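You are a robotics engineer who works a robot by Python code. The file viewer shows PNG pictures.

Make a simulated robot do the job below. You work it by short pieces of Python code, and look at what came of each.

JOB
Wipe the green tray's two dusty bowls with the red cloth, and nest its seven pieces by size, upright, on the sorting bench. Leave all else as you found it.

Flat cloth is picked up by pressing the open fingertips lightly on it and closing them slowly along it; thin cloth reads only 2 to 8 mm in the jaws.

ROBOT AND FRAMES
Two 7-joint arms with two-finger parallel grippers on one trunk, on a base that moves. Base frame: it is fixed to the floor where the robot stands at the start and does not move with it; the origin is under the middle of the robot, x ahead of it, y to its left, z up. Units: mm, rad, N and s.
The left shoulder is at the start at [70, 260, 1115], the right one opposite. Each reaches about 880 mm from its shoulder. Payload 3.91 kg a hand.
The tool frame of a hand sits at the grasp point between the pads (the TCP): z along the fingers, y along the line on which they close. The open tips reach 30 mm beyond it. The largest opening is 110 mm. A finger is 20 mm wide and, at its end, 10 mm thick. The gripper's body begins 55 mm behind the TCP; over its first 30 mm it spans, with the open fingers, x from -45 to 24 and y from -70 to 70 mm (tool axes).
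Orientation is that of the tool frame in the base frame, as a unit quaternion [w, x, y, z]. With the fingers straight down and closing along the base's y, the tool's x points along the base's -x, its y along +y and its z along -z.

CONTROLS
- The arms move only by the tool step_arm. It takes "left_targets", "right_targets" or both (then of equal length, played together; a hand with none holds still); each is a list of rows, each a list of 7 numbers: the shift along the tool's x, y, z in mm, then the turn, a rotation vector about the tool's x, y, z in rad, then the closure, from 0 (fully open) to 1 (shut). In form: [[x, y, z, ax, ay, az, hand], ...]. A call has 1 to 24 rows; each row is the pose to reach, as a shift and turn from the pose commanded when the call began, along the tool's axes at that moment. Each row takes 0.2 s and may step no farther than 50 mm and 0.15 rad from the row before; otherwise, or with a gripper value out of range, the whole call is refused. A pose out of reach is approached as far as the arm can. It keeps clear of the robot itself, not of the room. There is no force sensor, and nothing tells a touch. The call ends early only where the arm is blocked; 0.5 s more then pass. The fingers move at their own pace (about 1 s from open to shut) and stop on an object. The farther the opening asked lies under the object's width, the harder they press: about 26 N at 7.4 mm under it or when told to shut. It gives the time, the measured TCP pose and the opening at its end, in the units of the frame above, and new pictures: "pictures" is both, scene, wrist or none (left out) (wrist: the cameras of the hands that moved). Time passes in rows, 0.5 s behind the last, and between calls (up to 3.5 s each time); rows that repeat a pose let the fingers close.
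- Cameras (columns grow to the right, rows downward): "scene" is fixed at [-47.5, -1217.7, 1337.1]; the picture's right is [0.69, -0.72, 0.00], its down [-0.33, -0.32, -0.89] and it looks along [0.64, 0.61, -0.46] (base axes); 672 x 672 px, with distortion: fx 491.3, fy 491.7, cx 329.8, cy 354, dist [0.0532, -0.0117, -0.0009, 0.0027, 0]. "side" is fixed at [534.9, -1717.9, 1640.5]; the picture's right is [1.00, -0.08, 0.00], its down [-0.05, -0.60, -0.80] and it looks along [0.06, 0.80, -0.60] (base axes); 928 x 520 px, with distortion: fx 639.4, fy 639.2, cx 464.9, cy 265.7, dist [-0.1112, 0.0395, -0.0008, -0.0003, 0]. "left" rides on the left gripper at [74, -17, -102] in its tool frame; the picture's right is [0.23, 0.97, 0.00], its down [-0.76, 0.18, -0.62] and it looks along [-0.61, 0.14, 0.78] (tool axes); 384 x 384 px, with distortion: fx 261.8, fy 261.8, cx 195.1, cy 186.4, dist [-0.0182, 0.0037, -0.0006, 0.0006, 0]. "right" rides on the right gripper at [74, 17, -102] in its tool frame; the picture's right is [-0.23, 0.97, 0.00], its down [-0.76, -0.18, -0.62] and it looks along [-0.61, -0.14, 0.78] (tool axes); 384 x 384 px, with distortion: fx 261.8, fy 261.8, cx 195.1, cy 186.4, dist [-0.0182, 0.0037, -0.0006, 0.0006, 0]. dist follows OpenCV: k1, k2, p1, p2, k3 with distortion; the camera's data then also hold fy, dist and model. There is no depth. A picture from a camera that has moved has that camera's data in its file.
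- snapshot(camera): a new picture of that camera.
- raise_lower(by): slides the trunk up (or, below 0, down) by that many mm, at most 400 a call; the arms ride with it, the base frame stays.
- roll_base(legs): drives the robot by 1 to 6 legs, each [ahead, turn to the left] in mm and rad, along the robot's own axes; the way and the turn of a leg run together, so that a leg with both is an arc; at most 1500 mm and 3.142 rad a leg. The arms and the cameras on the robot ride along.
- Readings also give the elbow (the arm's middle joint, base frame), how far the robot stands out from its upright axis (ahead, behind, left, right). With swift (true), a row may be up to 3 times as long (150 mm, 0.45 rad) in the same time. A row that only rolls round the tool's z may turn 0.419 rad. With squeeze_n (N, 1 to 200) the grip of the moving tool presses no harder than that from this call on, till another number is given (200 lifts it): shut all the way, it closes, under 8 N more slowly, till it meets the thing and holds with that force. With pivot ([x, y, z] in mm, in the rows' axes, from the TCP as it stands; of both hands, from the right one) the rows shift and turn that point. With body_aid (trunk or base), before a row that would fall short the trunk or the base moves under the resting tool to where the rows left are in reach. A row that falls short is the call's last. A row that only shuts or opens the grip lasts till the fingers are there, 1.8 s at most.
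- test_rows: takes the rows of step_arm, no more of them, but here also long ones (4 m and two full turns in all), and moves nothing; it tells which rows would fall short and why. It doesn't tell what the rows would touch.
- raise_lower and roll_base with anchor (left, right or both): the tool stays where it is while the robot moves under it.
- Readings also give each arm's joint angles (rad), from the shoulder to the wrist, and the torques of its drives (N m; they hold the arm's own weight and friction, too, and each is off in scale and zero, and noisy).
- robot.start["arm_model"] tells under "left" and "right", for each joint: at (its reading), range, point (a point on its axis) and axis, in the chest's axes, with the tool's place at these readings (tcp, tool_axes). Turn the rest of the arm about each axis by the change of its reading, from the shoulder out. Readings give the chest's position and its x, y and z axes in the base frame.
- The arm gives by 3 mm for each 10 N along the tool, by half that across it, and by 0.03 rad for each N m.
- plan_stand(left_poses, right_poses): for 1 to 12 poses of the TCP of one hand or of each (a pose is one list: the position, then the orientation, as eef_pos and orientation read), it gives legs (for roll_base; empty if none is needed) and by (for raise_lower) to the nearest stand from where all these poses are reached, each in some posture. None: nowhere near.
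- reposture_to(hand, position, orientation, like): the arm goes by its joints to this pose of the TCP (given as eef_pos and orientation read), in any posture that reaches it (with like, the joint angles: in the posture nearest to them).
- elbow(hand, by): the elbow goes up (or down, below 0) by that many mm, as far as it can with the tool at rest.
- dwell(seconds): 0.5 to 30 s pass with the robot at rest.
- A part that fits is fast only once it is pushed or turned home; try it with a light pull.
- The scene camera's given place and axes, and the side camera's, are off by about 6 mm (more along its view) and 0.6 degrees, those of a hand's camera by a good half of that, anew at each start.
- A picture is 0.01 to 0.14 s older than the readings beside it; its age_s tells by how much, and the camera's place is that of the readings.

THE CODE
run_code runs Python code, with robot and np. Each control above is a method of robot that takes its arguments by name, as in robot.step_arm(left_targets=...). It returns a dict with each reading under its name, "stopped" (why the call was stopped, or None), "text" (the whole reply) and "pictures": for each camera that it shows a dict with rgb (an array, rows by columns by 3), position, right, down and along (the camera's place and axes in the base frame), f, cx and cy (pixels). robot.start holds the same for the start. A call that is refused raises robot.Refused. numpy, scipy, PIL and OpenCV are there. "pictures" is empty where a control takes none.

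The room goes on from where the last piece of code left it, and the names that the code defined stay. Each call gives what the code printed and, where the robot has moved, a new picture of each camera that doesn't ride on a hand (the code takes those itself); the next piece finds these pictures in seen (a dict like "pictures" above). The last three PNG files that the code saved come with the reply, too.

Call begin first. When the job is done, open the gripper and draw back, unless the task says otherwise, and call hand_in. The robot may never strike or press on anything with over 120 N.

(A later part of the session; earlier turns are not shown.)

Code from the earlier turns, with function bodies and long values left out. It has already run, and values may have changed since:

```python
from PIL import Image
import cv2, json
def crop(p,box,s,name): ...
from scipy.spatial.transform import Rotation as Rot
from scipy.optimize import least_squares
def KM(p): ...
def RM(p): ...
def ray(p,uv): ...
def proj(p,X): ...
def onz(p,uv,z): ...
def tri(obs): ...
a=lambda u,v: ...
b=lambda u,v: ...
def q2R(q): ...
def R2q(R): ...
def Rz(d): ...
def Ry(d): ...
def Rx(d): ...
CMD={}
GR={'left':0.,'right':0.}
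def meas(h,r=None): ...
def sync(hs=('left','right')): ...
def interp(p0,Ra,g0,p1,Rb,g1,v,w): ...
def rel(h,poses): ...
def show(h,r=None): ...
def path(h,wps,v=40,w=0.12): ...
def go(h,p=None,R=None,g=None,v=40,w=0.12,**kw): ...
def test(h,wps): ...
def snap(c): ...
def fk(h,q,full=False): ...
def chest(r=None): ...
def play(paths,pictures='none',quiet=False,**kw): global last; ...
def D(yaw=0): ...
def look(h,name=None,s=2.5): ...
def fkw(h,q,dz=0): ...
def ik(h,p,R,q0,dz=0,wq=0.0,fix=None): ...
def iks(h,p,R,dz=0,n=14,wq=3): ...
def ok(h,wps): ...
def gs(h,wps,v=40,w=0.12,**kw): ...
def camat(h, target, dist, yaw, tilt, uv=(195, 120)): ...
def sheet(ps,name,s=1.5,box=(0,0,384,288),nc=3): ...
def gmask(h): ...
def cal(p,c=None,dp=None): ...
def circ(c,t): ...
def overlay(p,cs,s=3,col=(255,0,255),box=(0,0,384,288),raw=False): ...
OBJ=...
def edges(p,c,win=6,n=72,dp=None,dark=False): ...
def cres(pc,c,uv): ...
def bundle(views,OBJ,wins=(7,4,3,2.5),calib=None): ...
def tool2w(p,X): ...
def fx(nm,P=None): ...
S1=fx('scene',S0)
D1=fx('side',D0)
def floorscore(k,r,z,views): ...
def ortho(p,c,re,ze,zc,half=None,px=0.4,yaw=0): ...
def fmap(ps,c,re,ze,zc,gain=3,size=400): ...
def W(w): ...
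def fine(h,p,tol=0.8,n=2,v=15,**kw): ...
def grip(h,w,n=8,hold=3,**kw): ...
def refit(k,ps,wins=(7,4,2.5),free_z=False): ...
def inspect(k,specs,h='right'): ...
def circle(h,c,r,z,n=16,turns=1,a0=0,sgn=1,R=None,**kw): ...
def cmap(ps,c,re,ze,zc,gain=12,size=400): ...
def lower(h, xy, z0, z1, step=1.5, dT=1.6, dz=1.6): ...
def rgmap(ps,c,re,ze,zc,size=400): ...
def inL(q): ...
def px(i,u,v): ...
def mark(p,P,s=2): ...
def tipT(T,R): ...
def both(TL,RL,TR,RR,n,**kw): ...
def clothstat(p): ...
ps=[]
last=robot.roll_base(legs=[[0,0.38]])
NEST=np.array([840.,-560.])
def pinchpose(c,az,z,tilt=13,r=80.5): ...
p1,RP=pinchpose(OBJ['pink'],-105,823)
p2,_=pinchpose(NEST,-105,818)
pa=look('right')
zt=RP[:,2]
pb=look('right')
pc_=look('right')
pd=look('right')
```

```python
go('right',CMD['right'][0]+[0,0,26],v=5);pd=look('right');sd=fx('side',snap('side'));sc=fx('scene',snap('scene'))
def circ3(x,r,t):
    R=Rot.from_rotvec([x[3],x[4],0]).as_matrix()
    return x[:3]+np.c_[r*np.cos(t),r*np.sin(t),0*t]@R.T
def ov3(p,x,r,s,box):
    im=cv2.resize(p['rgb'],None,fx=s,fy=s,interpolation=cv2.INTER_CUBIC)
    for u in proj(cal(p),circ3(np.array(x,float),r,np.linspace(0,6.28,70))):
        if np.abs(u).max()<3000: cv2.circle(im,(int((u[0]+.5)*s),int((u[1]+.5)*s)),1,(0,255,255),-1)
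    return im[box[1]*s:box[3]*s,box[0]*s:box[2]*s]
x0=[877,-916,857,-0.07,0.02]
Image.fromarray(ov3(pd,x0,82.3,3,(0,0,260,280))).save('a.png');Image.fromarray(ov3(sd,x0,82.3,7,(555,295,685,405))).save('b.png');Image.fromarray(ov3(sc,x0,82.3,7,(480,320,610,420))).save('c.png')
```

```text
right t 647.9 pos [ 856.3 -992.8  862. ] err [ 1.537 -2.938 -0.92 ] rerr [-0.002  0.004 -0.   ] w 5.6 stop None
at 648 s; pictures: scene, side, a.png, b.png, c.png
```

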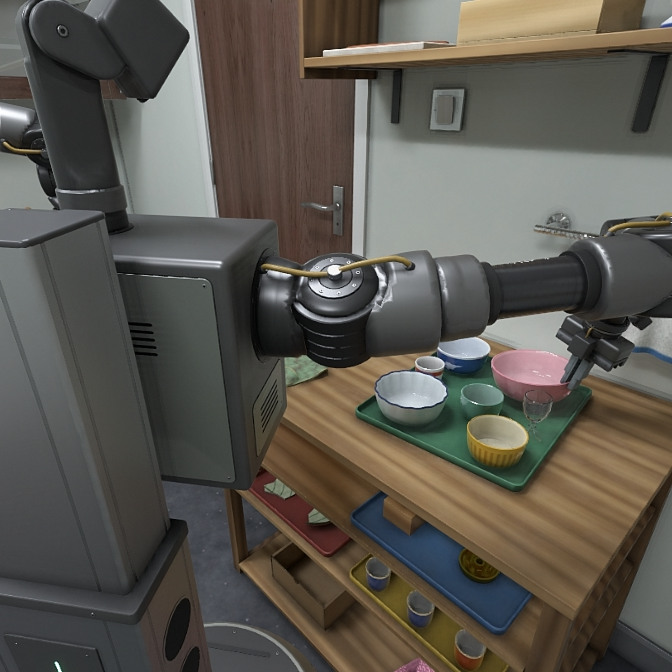

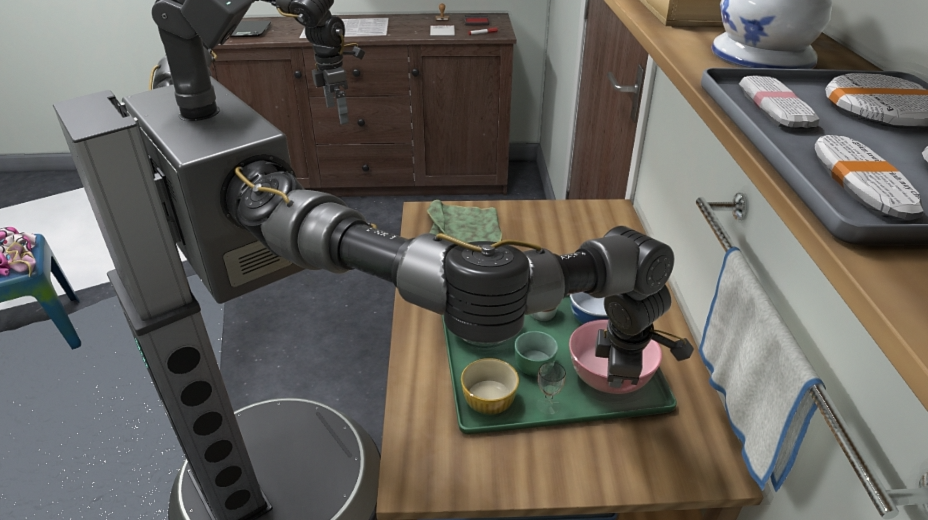

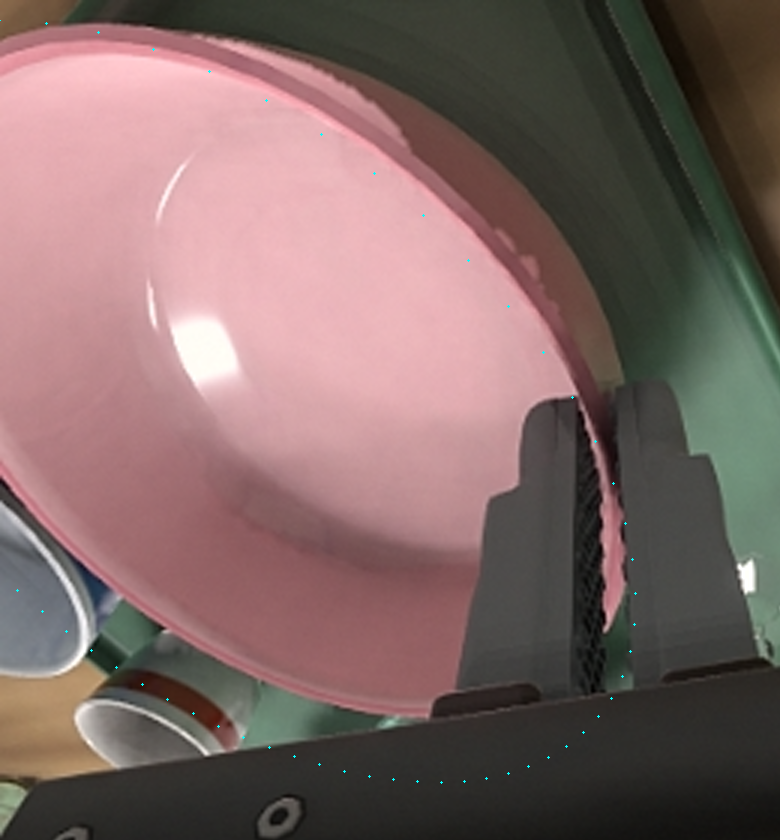

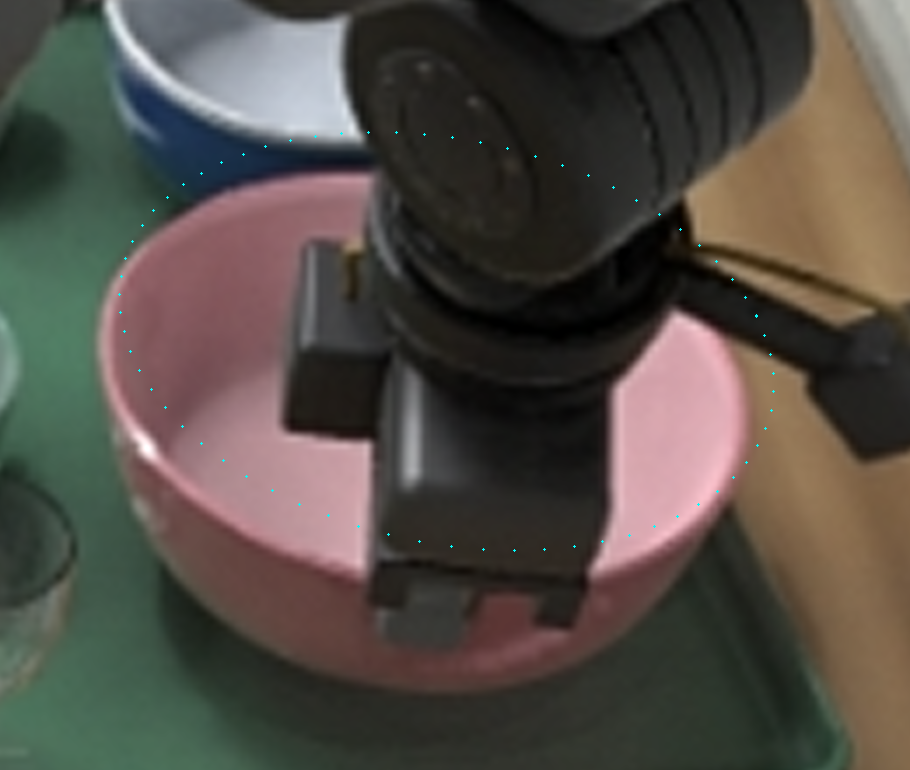

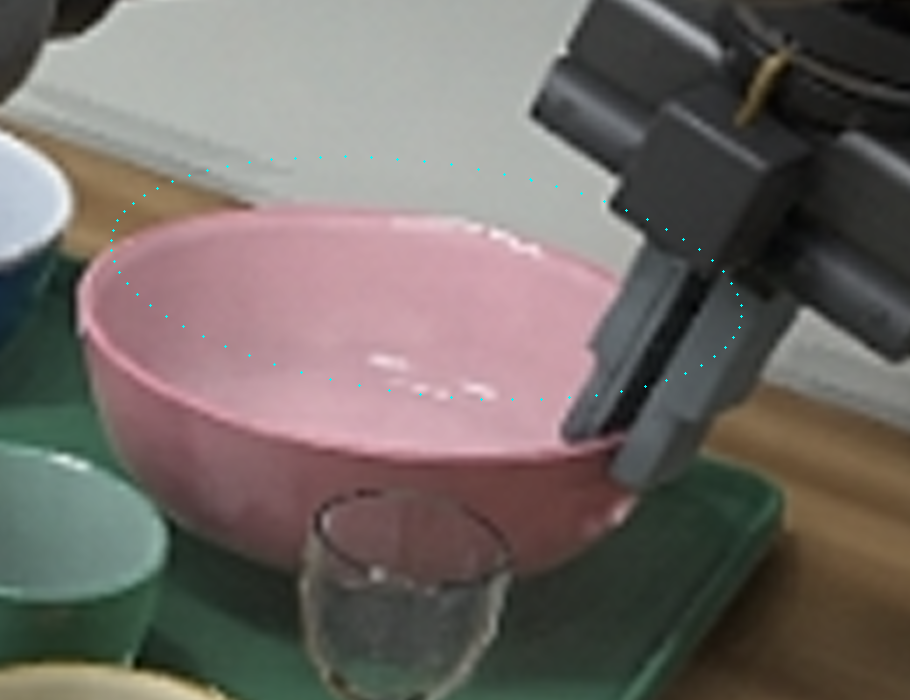

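```python
ob=[(cal(pd),np.array([(0,58),(60,38),(130,38),(210,52),(290,88),(370,135),(440,198),(510,270),(560,340),(0,478),(60,540),(130,605),(220,662),(310,700),(400,716)])/3.),
    (sd,np.array([(101,345),(118,270),(200,200),(300,174),(110,400),(190,500),(300,565),(660,552),(730,485),(748,410),(725,335)])/7.+[555-.43,295-.43]),
    (sc,np.array([(78,303),(120,248),(220,212),(350,206),(480,225),(600,265),(130,385),(250,438),(400,460),(550,458)])/7.+[480-.43,320-.43])]
def fit3(ob,x0,r):
    t=np.linspace(0,2*np.pi,1500)
    def f(x):
        X=circ3(x,r,t);out=[]
        for p,uv in ob:
            d=ray(p,uv);v=X[None]-p['position'];out+=list(np.linalg.norm(np.cross(v,d[:,None]),axis=2).min(1))
        return out
    so=least_squares(f,x0,x_scale=[1,1,1,.01,.01],diff_step=1e-3);return so.x,np.abs(so.fun).mean()
x,e=fit3(ob,np.array([873,-915,838,-0.15,0.04]),82.3);print(x,e,np.degrees(x[3:]))
p,R=meas('right');X=circ3(x,81,np.linspace(0,6.28,720));Xt=(X-p)@R;i=np.argmin(np.abs(Xt[:,0])+1000*(np.abs(Xt[:,1])>40));print('rim in tool',Xt[i])
```

```text
[ 875.244 -909.682  836.445   -0.063   -0.005] 0.6656650006351608 [-3.626 -0.289]
rim in tool [-0.053  0.3   21.11 ]
at 648 s; pictures: none, as the robot has not moved
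```

```python
go('right',CMD['right'][0]+[0,0,-18],v=5);pa=look('right');print(last['right_joint torques'])
grip('right',28,5,2);pb=look('right')
go('right',CMD['right'][0]-RP[:,2]*50,v=12,quiet=True)
gs('right',[(p1+[0,0,140],RP,0)]);pc_=look('right')
c=refit('pink',[pc_],wins=(10,6,3))
sheet([pa,pb,overlay(pc_,[c],1)],'a.png')
```

```text
right t 649.1 pos [ 855.1 -993.1  846. ] err [ 0.337 -3.238  1.08 ] rerr [ 0.014 -0.     0.001] w 5.5 stop None
[12.84, -9.78, 7.05, -0.82, 0.14, -0.11, 0.07]
right t 651.3 pos [ 855.2 -993.1  844.5] err [ 0.437 -3.238 -0.42 ] rerr [0.002 0.003 0.002] w 27.6 stop None
right t 654.0 pos [ 854.8 -995.5  961.5] err [-0.602 -3.799 -1.5  ] rerr [-0.004  0.006  0.002] w 109.7 stop None
pink [ 874.788 -912.19   824.153   82.265] med 0.24 n 61
at 654 s; pictures: scene, side, a.png
```

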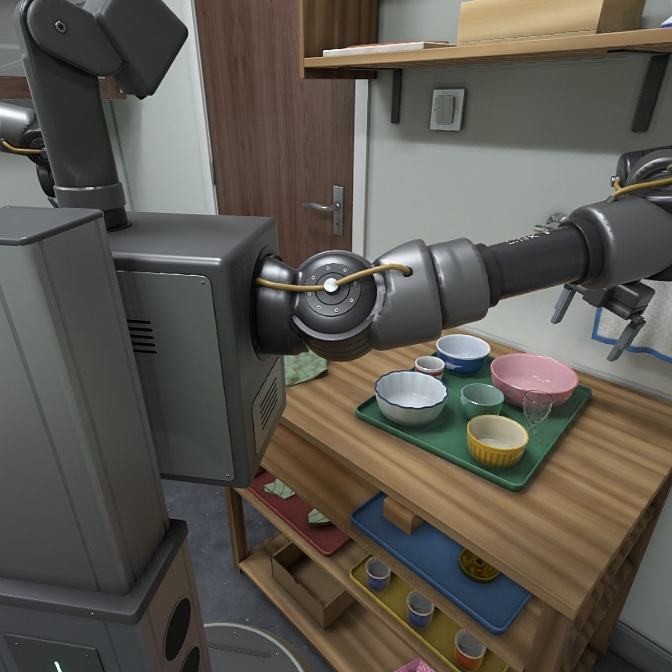

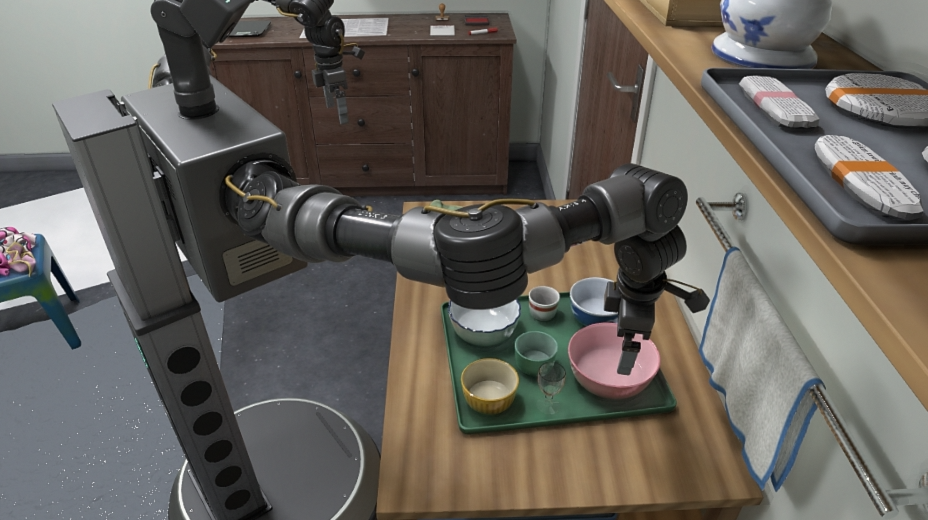

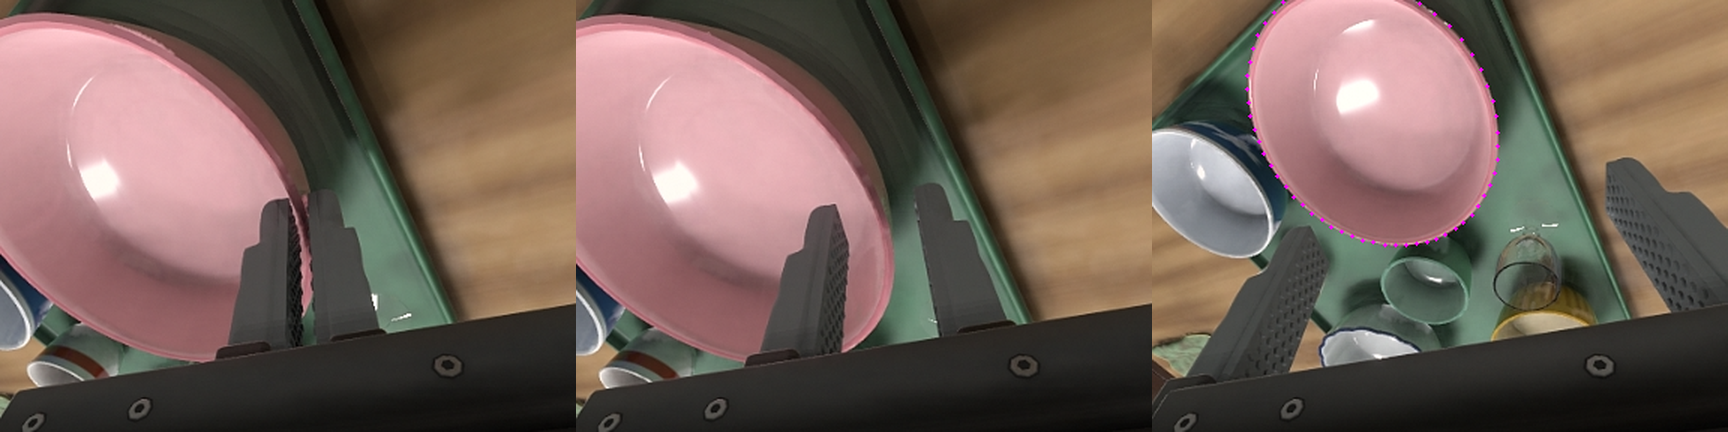

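```python
gs('right',[((800,-880,1000),D(0)),((700,-700,1000),D(30))])
last=robot.roll_base(legs=[[0,-0.68],[25,0]]);sync();print(last['robot x, y, heading'],last['stopped'],last['left_eef_pos'],last['right_eef_pos'])
def pinch2(c,az,z,yaw,fwd=35,tilt=9,r=80.3,depth=28):
    e=np.array([np.cos(np.radians(az)),np.sin(np.radians(az)),0])
    R=Rot.from_rotvec(np.cross([0,0,1],e)*np.radians(tilt)).as_matrix()@Rz(yaw)@Ry(-fwd)@D(0)
    # the pad point 15 mm behind the tips lies on the wall, 'depth'/2 below the rim
    Pw=np.array([c[0],c[1],z-depth/2])+e*(r-depth/2*np.tan(np.radians(tilt)))
    return Pw-R[:,2]*13,R
c=OBJ['pink']
pl,Rl_=pinch2(c,110,825,20);pr,Rr_=pinch2(c,-70,825,20);print(pl,Rl_[:,2],pr,Rr_[:,2])
for h,p,R in(('left',pl,Rl_),('right',pr,Rr_)):
    print(h,ok(h,[(p+[-30,0,120],R),(p,R),(p+[0,0,80],R)]),ik(h,p,R,np.array(last[h+'_joint angles']),0,3))
```

```text
right t 656.7 pos [ 701.6 -702.4 1000.5] err [ 1.6 -2.4  0.5] rerr [0.002 0.001 0.   ] w 109.7 stop None
[149.4, -696.0, -0.102] None [658.2, -404.1, 1000.9] [591.8, -1068.1, 998.3]
[ 840.506 -839.801  821.518] [ 0.583  0.076 -0.809] [ 895.057 -989.679  821.518] [ 0.495  0.317 -0.809]
left True (array([ 1.116, -0.292, -0.884,  0.742, -0.611, -1.346, -1.203]), np.float64(0.04819125664863452), np.float64(0.10945111581912054))
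right True (array([ 1.418,  0.4  , -1.549,  0.838, -0.84 ,  0.076, -1.542]), np.float64(0.008972929324300155), np.float64(0.6265192868134636))
at 660 s; pictures: scene, side
```

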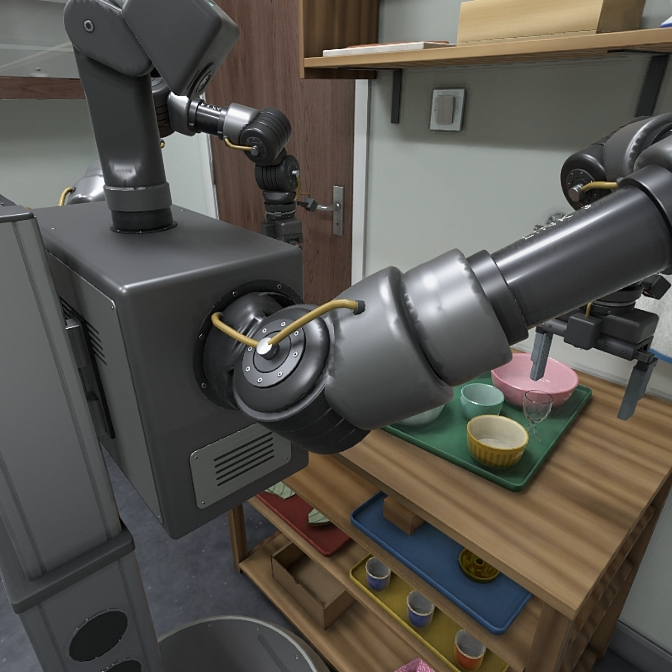

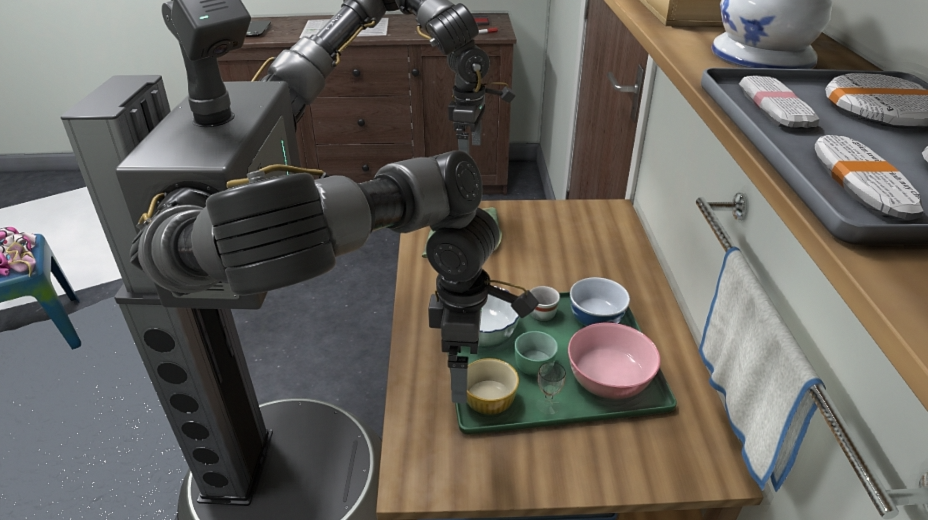

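```python
gs('right',[((720,-1030,990),Rz(0)@Ry(-15)@D(0),W(28)),(pr+[-10,0,110],Rr_)])
gs('left',[((720,-650,1000),Ry(-20)@D(0),W(28)),(pl+[-10,0,110],Rl_)])
play({'left':path('left',[(pl+[0,0,42],)],12),'right':path('right',[(pr+[0,0,42],)],12)})
pa=look('left');pb=look('right');sheet([overlay(p,[c],2) for p in(pa,pb)],'a.png',1.1,(0,0,768,576));print(last['left_elbow'],last['right_elbow'],last['left_joint angles'])
```

```text
right t 662.3 pos [ 879.5 -986.3  936.3] err [-5.557  3.379  4.782] rerr [ 0.002 -0.003 -0.002] w 27.9 stop None
left hand would fall short: row 2 (row 2: joint 2 at its end (1 is at the shoulder); short by 6.0 mm and 0.017 rad; another posture of the arm reaches the last pose; with body_aid the robot looks for a place from which the rows are in reach)
Traceback (most recent call last):
  File "code76", line 3, in <module>
    gs('left',[((720,-650,1000),Ry(-20)@D(0),W(28)),(pl+[-10,0,110],Rl_)])
    ~~^^^^^^^^^^^^^^^^^^^^^^^^^^^^^^^^^^^^^^^^^^^^^^^^^^^^^^^^^^^^^^^^^^^^
  File "code17", line 8, in gs
    assert ok(h,wps)
           ~~^^^^^^^
AssertionError
at 662 s; pictures: scene, side
```

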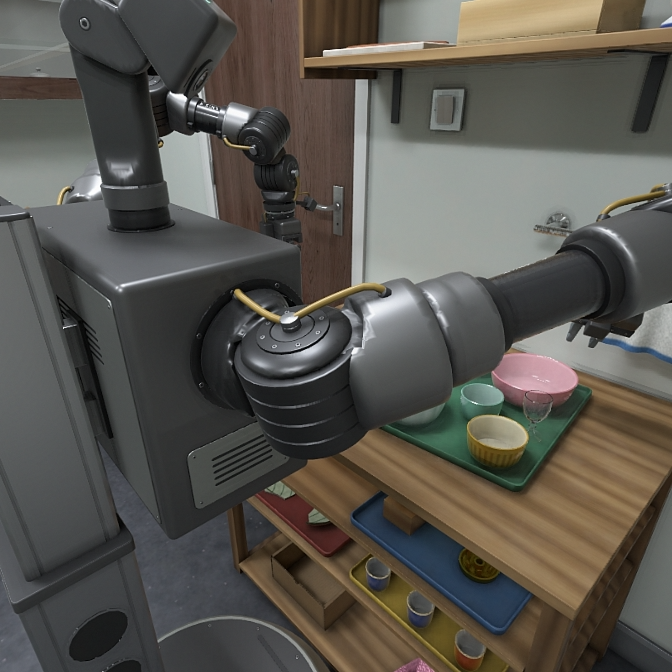

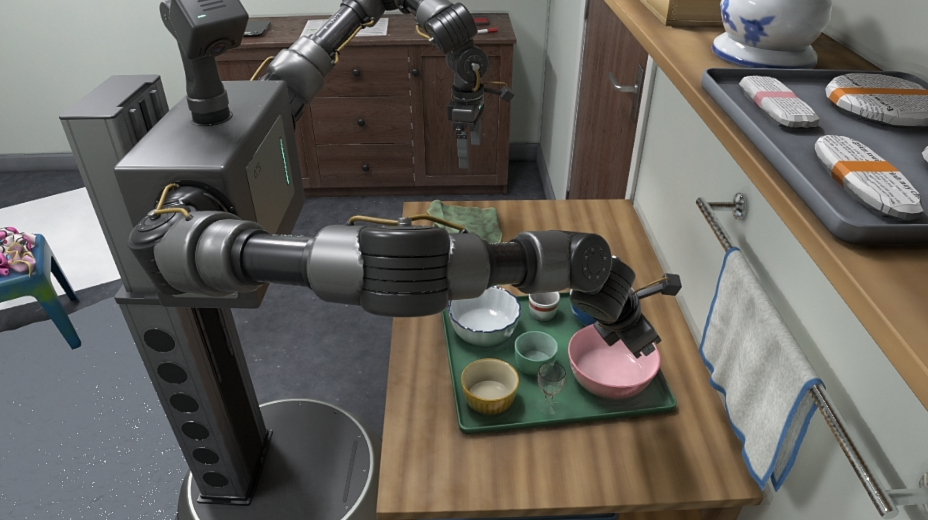

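```python
last=robot.dwell(seconds=0.5);show('right')
last=robot.roll_base(legs=[[0,-0.09]],anchor='right');show('right');sync();print(last['robot x, y, heading'],last['right_joint angles'])
print(ok('right',[(pr,Rr_),(pr+[0,0,85],Rr_)]),ok('left',[((720,-650,1000),Ry(-20)@D(0)),(pl+[-10,0,110],Rl_),(pl,Rl_),(pl+[0,0,85],Rl_)]))
gs('left',[((720,-650,1000),Ry(-20)@D(0),W(28)),(pl+[-10,0,110],Rl_)],v=25,w=0.08)
play({'left':path('left',[(pl+[0,0,42],Rl_)],12),'right':path('right',[(pr+[0,0,42],Rr_)],12)})
pa=look('left');pb=look('right');sheet([overlay(p,[c],2) for p in(pa,pb)],'a.png',1.1,(0,0,768,576));print(last['left_elbow'],last['right_elbow'],last['left_joint angles'])
```

```text
right t 662.8 pos [ 879.5 -986.3  936.2] err [-5.557  3.379  4.682] rerr [ 0.002 -0.003 -0.002] w 27.9 stop None
right t 664.8 pos [ 881.8 -986.5  936. ] err [-3.257  3.179  4.482] rerr [-0.001 -0.     0.   ] w 27.9 stop None
[151.8, -694.9, -0.192] [1.801, 0.281, -2.133, 0.998, -0.578, 0.38, -1.052]
True True
left t 669.1 pos [ 828.8 -841.1  929.6] err [-1.706 -1.299 -1.918] rerr [-0.001  0.003 -0.001] w 27.6 stop None
left t 671.0 pos [ 839.  -839.6  864.2] err [-1.506  0.201  0.682] rerr [-0.002 -0.    -0.001] w 27.6 stop None
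right t 671.0 pos [ 895.4 -990.2  864.7] err [ 0.343 -0.521  1.182] rerr [-0.001 -0.     0.   ] w 27.9 stop None
[584.0, -654.4, 1147.2] [525.0, -1092.4, 1141.6] [1.674, -0.3, -2.084, 0.813, -1.171, -0.187, 0.192]
at 671 s; pictures: scene, side, a.png
```

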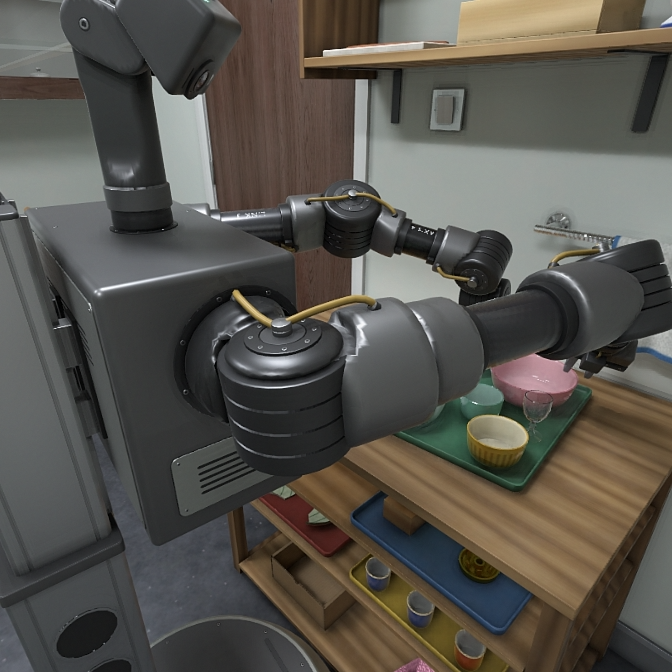

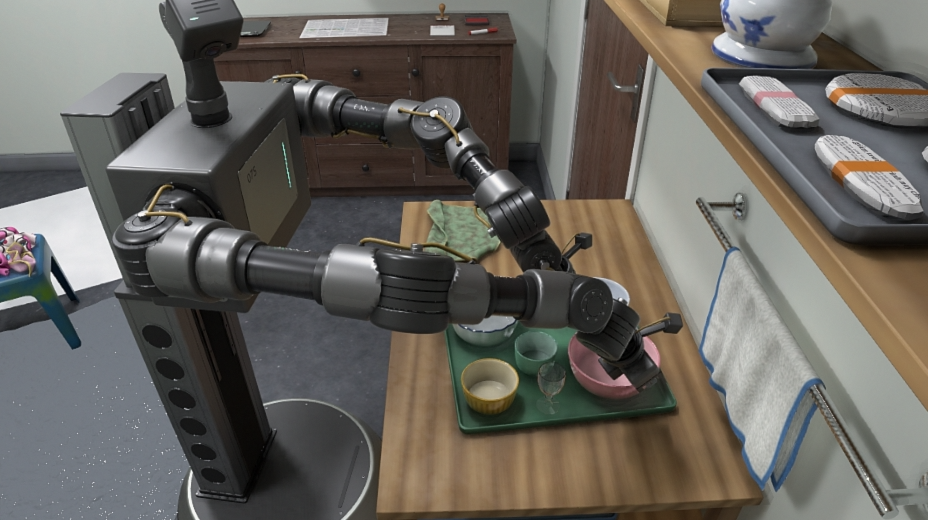

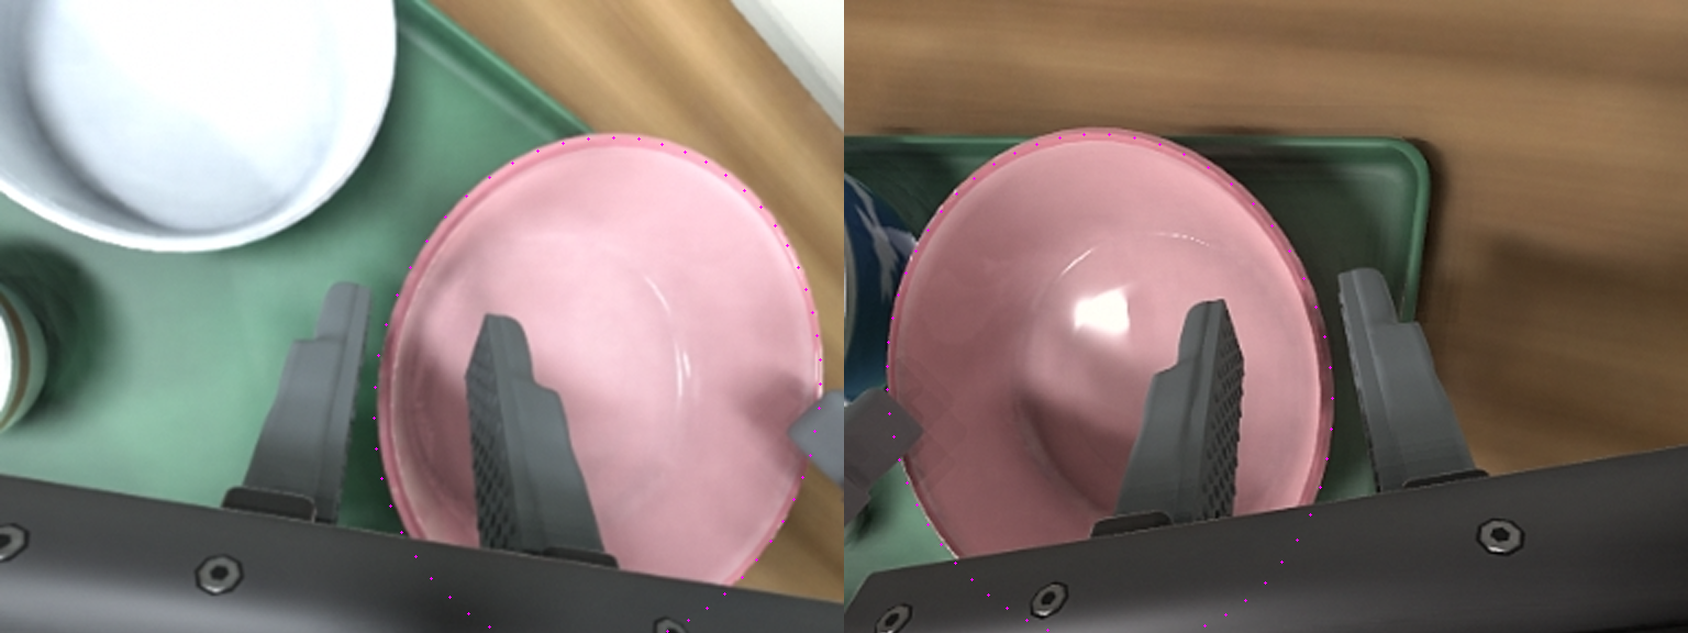

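```python
def move2(d,v=6,**kw): return play({h:path(h,[(CMD[h][0]+np.array(d,float),)],v) for h in('left','right')},**kw)
def grip2(w,n=8,hold=3,**kw): return play({h:[(CMD[h][0],CMD[h][1],g) for g in np.linspace(GR[h],W(w),n+1)[1:]]+[(CMD[h][0],CMD[h][1],W(w))]*hold for h in('left','right')},**kw)
play({'left':path('left',[(pl+[2.5,0,-1],Rl_)],7),'right':path('right',[(pr+[1.5,0,-1],Rr_)],7)})
grip2(0,8,3);pa=look('left');pb=look('right')
move2((0,0,15),4);last=robot.dwell(seconds=1.5);pc_=look('left');pd=look('right')
sheet([pa,pb,pc_,pd],'a.png',2,nc=2);print(last['left_gripper_width'],last['right_gripper_width'],last['left_joint torques'],last['right_joint torques'])
for h,u,v in(('left',pa,pc_),('right',pb,pd)): pass
```

```text
left t 673.1 pos [ 840.5 -840.9  820.8] err [-2.506 -1.099  0.282] rerr [-0.002 -0.    -0.001] w 27.6 stop None
right t 673.1 pos [ 895.7 -989.7  819. ] err [-0.857 -0.021 -1.518] rerr [-0.    -0.     0.002] w 27.9 stop None
left t 676.5 pos [ 841.7 -841.8  821. ] err [-1.306 -1.999  0.482] rerr [-0.008 -0.003  0.003] w 7.9 stop None
right t 676.5 pos [ 893.8 -986.9  820.2] err [-2.757  2.779 -0.318] rerr [0.012 0.005 0.009] w 7.3 stop None
left t 677.7 pos [ 843.8 -841.1  833.7] err [ 0.794 -1.299 -1.818] rerr [-0.008 -0.003 -0.001] w 7.9 stop None
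right t 677.7 pos [ 895.2 -986.8  834.4] err [-1.357  2.879 -1.118] rerr [0.01  0.004 0.004] w 7.3 stop None
7.9 7.3 [24.37, 1.88, 0.94, -3.49, -0.95, -0.48, -0.04] [31.84, 1.74, 4.33, -5.24, 1.02, -1.41, -0.05]
at 679 s; pictures: scene, side, a.png
```

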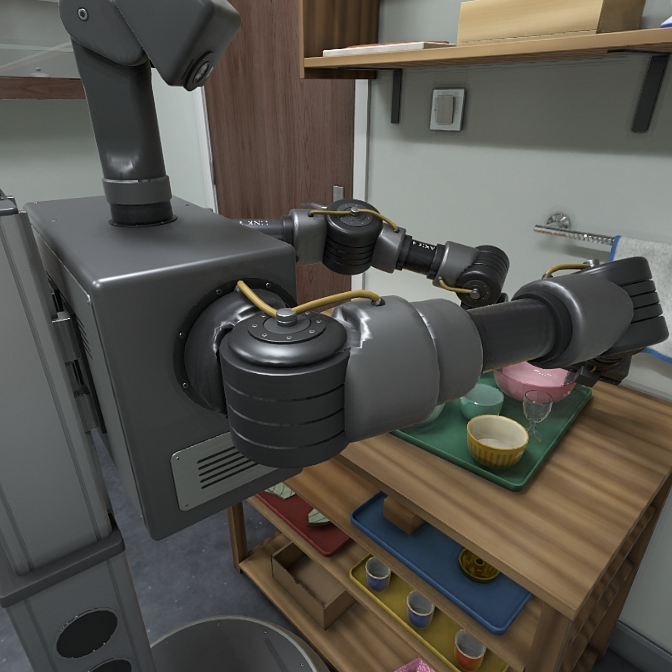

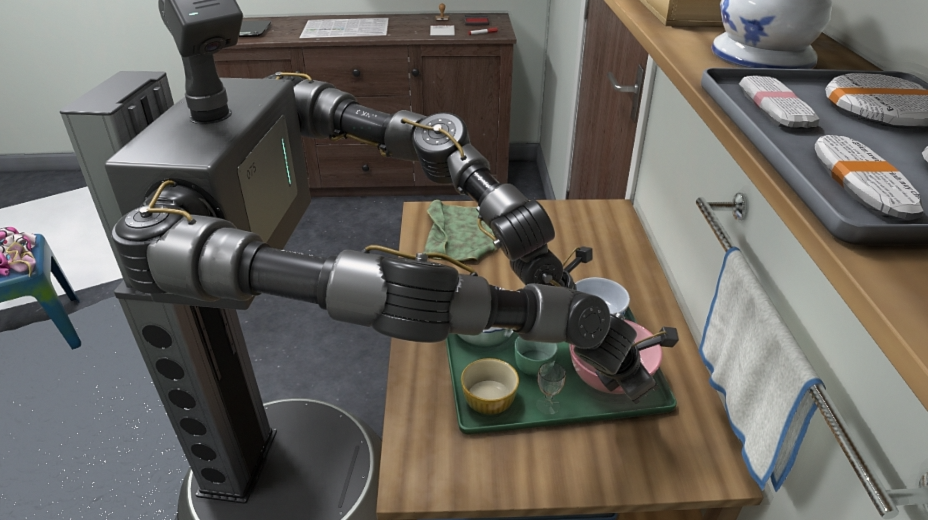

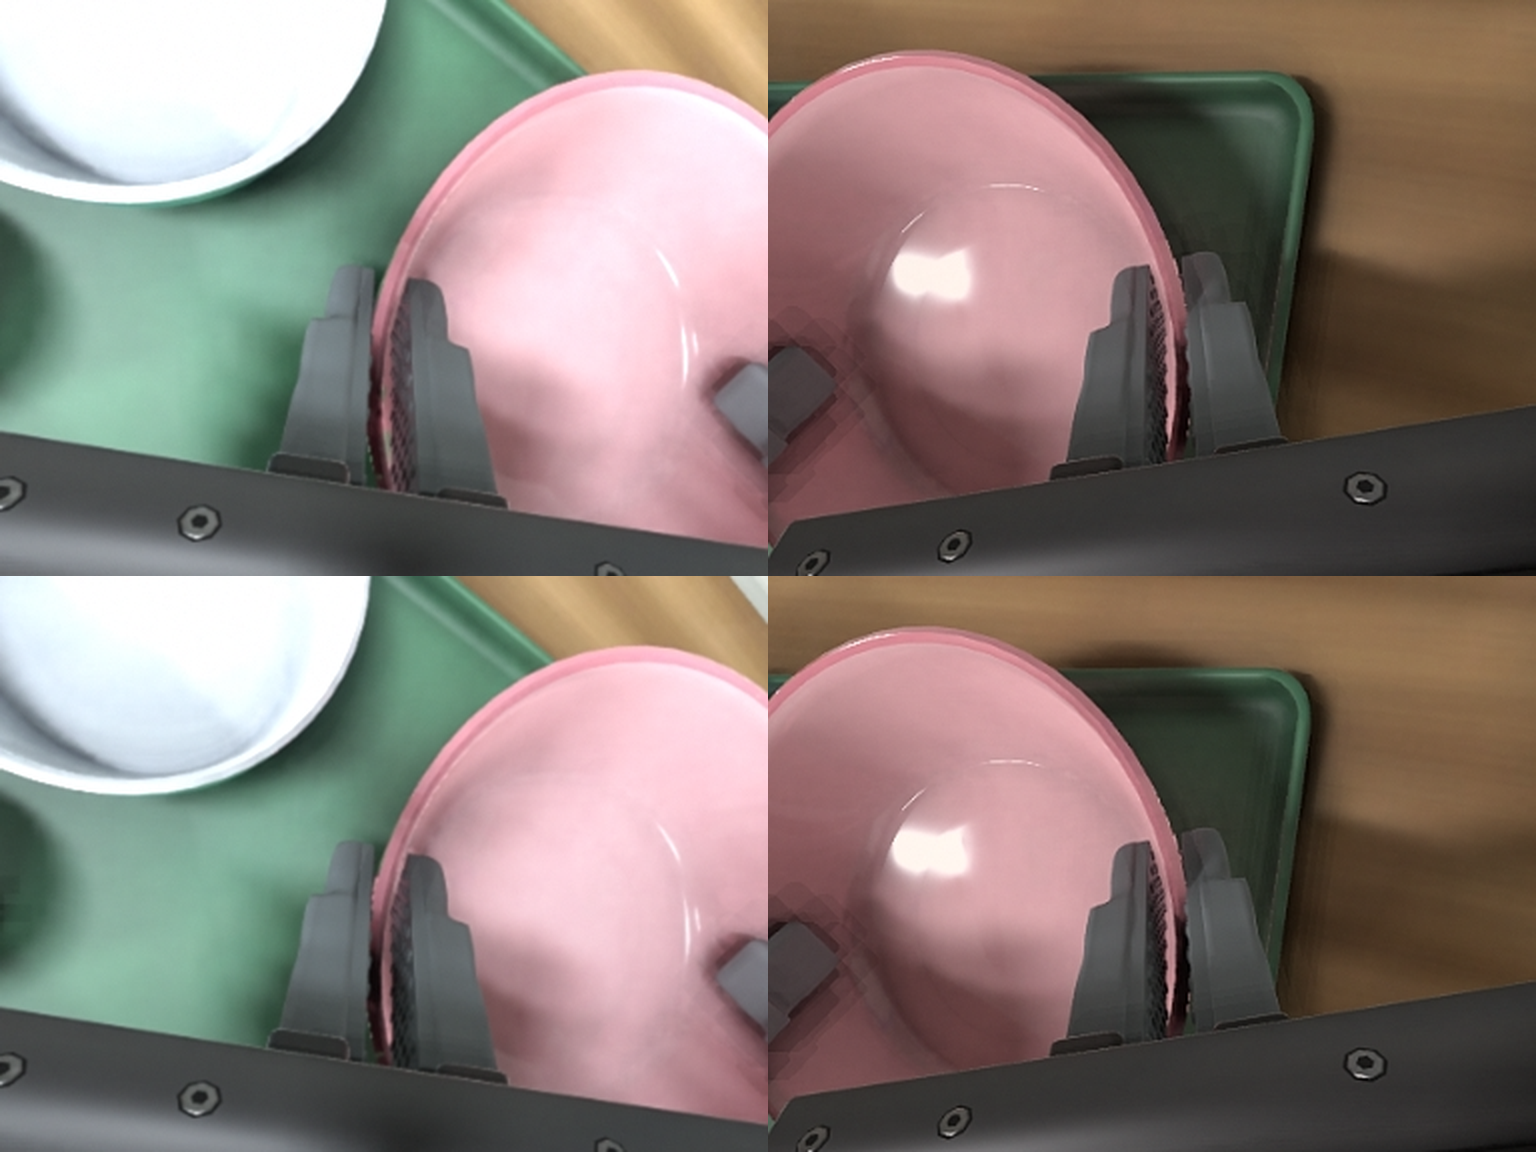

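```python
e=np.array([np.cos(np.radians(110)),np.sin(np.radians(110)),0])
play({'left':path('left',[(CMD['left'][0]-e*1.0,)]),'right':path('right',[(CMD['right'][0]+e*2,)])})
print(last['left_joint torques'],last['right_joint torques'])
move2((0,0,35),7);pa=look('right');move2((0,0,35),7);pb=look('right')
NEST=np.array([790.,-578.]);d=np.r_[NEST-np.array([877,-912.]),0]
r=robot.test_rows(**{h+'_targets':rel(h,[(CMD[h][0]+d*s+[0,0,dz],CMD[h][1],1) for s,dz in((.33,0),(.66,0),(1,0),(1,-90))]) for h in('left','right')});print(r['text'])
sheet([pd,pa,pb],'a.png')
```

```text
left t 679.9 pos [ 844.1 -841.2  836.5] err [ 0.752 -0.459  0.982] rerr [-0.006 -0.003 -0.003] w 7.9 stop None
right t 679.9 pos [ 895.  -987.3  833.9] err [-0.873  0.5   -1.618] rerr [0.011 0.006 0.004] w 7.3 stop None
[25.81, 1.73, 1.59, -3.54, -0.28, -0.69, 0.05] [31.48, 0.31, 4.95, -4.08, 1.01, -0.97, -0.05]
left t 681.3 pos [ 843.4 -840.9  871.5] err [ 0.052 -0.159  0.982] rerr [-0.008 -0.003 -0.003] w 7.9 stop None
right t 681.3 pos [ 894.8 -987.4  870.5] err [-1.073  0.4   -0.018] rerr [0.01  0.006 0.002] w 7.3 stop None
left t 682.9 pos [ 844.2 -842.5  904.4] err [ 0.852 -1.759 -1.118] rerr [-0.006 -0.003 -0.009] w 7.9 stop None
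right t 682.9 pos [ 894.8 -989.2  905.1] err [-1.073 -1.4   -0.418] rerr [ 0.008 -0.    -0.004] w 7.3 stop None
every row is in reach
at 683 s; pictures: scene, side, a.png
```

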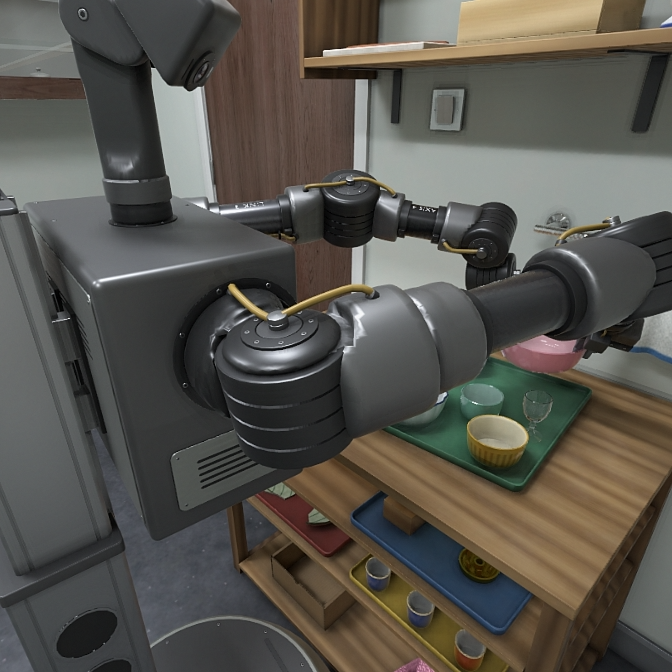

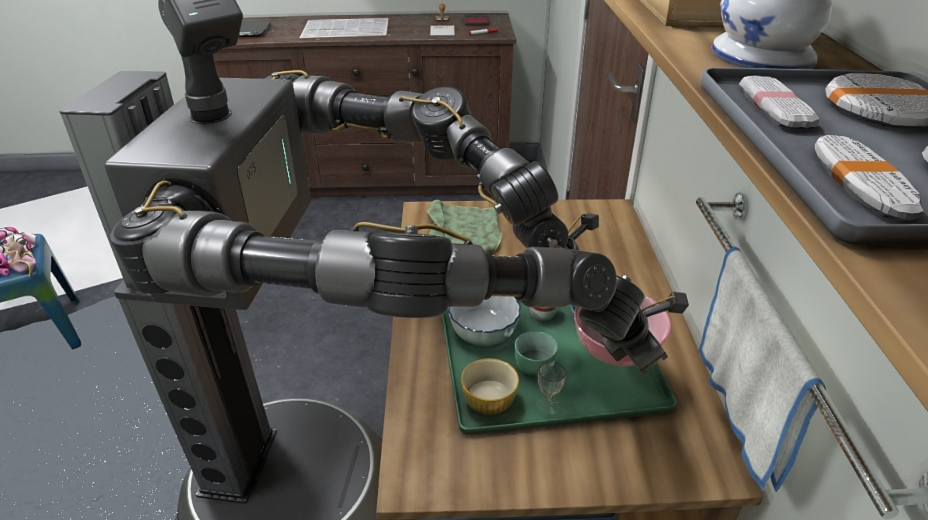

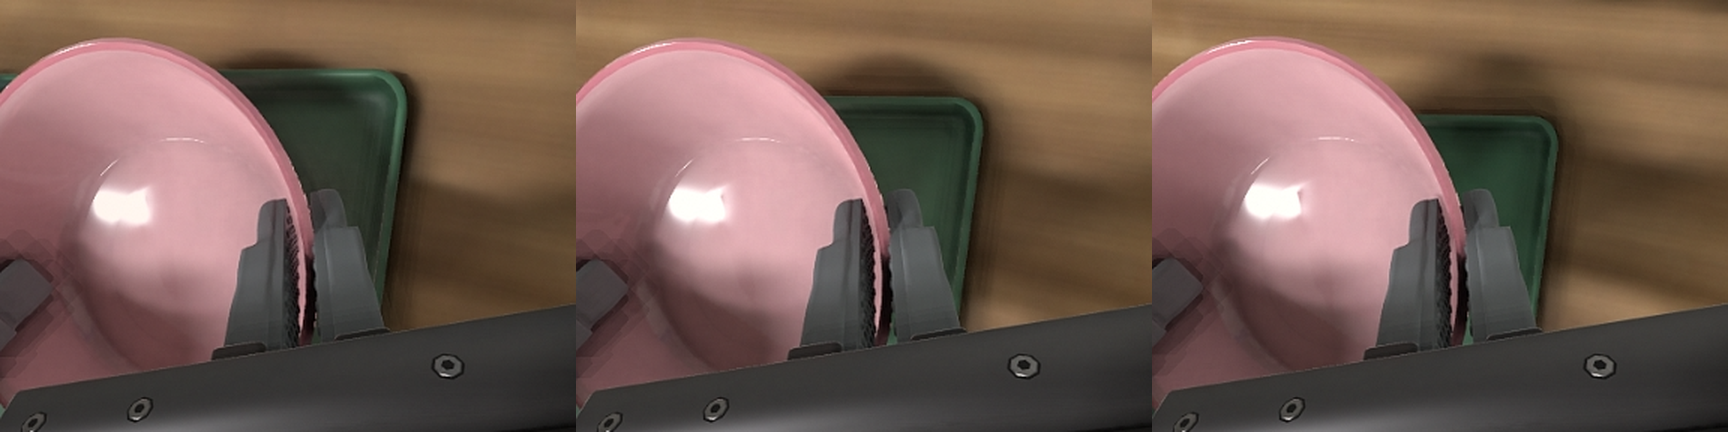

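```python
ps=[]
for i in range(2):
    move2(d/2,12);ps.append(look('right'));assert 6.5<last['right_gripper_width']<9 and 6.5<last['left_gripper_width']<9
move2((0,0,-80),8);ps.append(look('right'))
T0=[last[h+'_joint torques'][0] for h in('left','right')]
for i in range(9):
    move2((0,0,-1.5),quiet=True);T=[last[h+'_joint torques'][0] for h in('left','right')]
    print([(round(CMD[h][0][2],1),meas(h)[0][2]) for h in('left','right')],np.subtract(T,T0))
    if sum(T0)-sum(T)>5: break
ps.append(look('left'));sheet(ps,'a.png',2,nc=2)
```

```text
left t 686.4 pos [ 800.3 -673.8  905.6] err [ 0.452 -0.059  0.082] rerr [-0.003 -0.007 -0.001] w 7.9 stop None
right t 686.4 pos [ 852.3 -820.9  905.2] err [-0.073 -0.1   -0.318] rerr [0.009 0.001 0.005] w 7.3 stop None
left t 689.9 pos [ 756.2 -508.1  905.3] err [-0.148 -1.359 -0.218] rerr [-0.001  0.    -0.005] w 7.7 stop None
right t 689.9 pos [ 807.9 -654.2  903.9] err [-0.973 -0.4   -1.618] rerr [0.004 0.001 0.004] w 7.6 stop None
left t 692.4 pos [ 757.3 -505.9  826.8] err [0.952 0.841 1.282] rerr [-0.002 -0.    -0.008] w 7.8 stop None
right t 692.4 pos [ 807.  -653.   824.8] err [-1.873  0.8   -0.718] rerr [ 0.003 -0.001 -0.001] w 7.7 stop None
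[(np.float64(824.0), np.float64(823.5)), (np.float64(824.0), np.float64(822.7))] [-0.05  0.96]
[(np.float64(822.5), np.float64(824.1)), (np.float64(822.5), np.float64(822.0))] [0.11 0.24]
[(np.float64(821.0), np.float64(822.1)), (np.float64(821.0), np.float64(821.8))] [0.11 1.33]
[(np.float64(819.5), np.float64(819.6)), (np.float64(819.5), np.float64(821.4))] [-0.87  1.01]
[(np.float64(818.0), np.float64(818.8)), (np.float64(818.0), np.float64(817.7))] [-0.33  0.65]
[(np.float64(816.5), np.float64(817.4)), (np.float64(816.5), np.float64(817.2))] [-0.72  1.02]
[(np.float64(815.0), np.float64(816.4)), (np.float64(815.0), np.float64(816.6))] [-0.72  0.32]
[(np.float64(813.5), np.float64(816.5)), (np.float64(813.5), np.float64(816.4))] [-2.21 -1.27]
[(np.float64(812.0), np.float64(816.6)), (np.float64(812.0), np.float64(816.1))] [-4.71 -4.61]
at 697 s; pictures: scene, side, a.png
```

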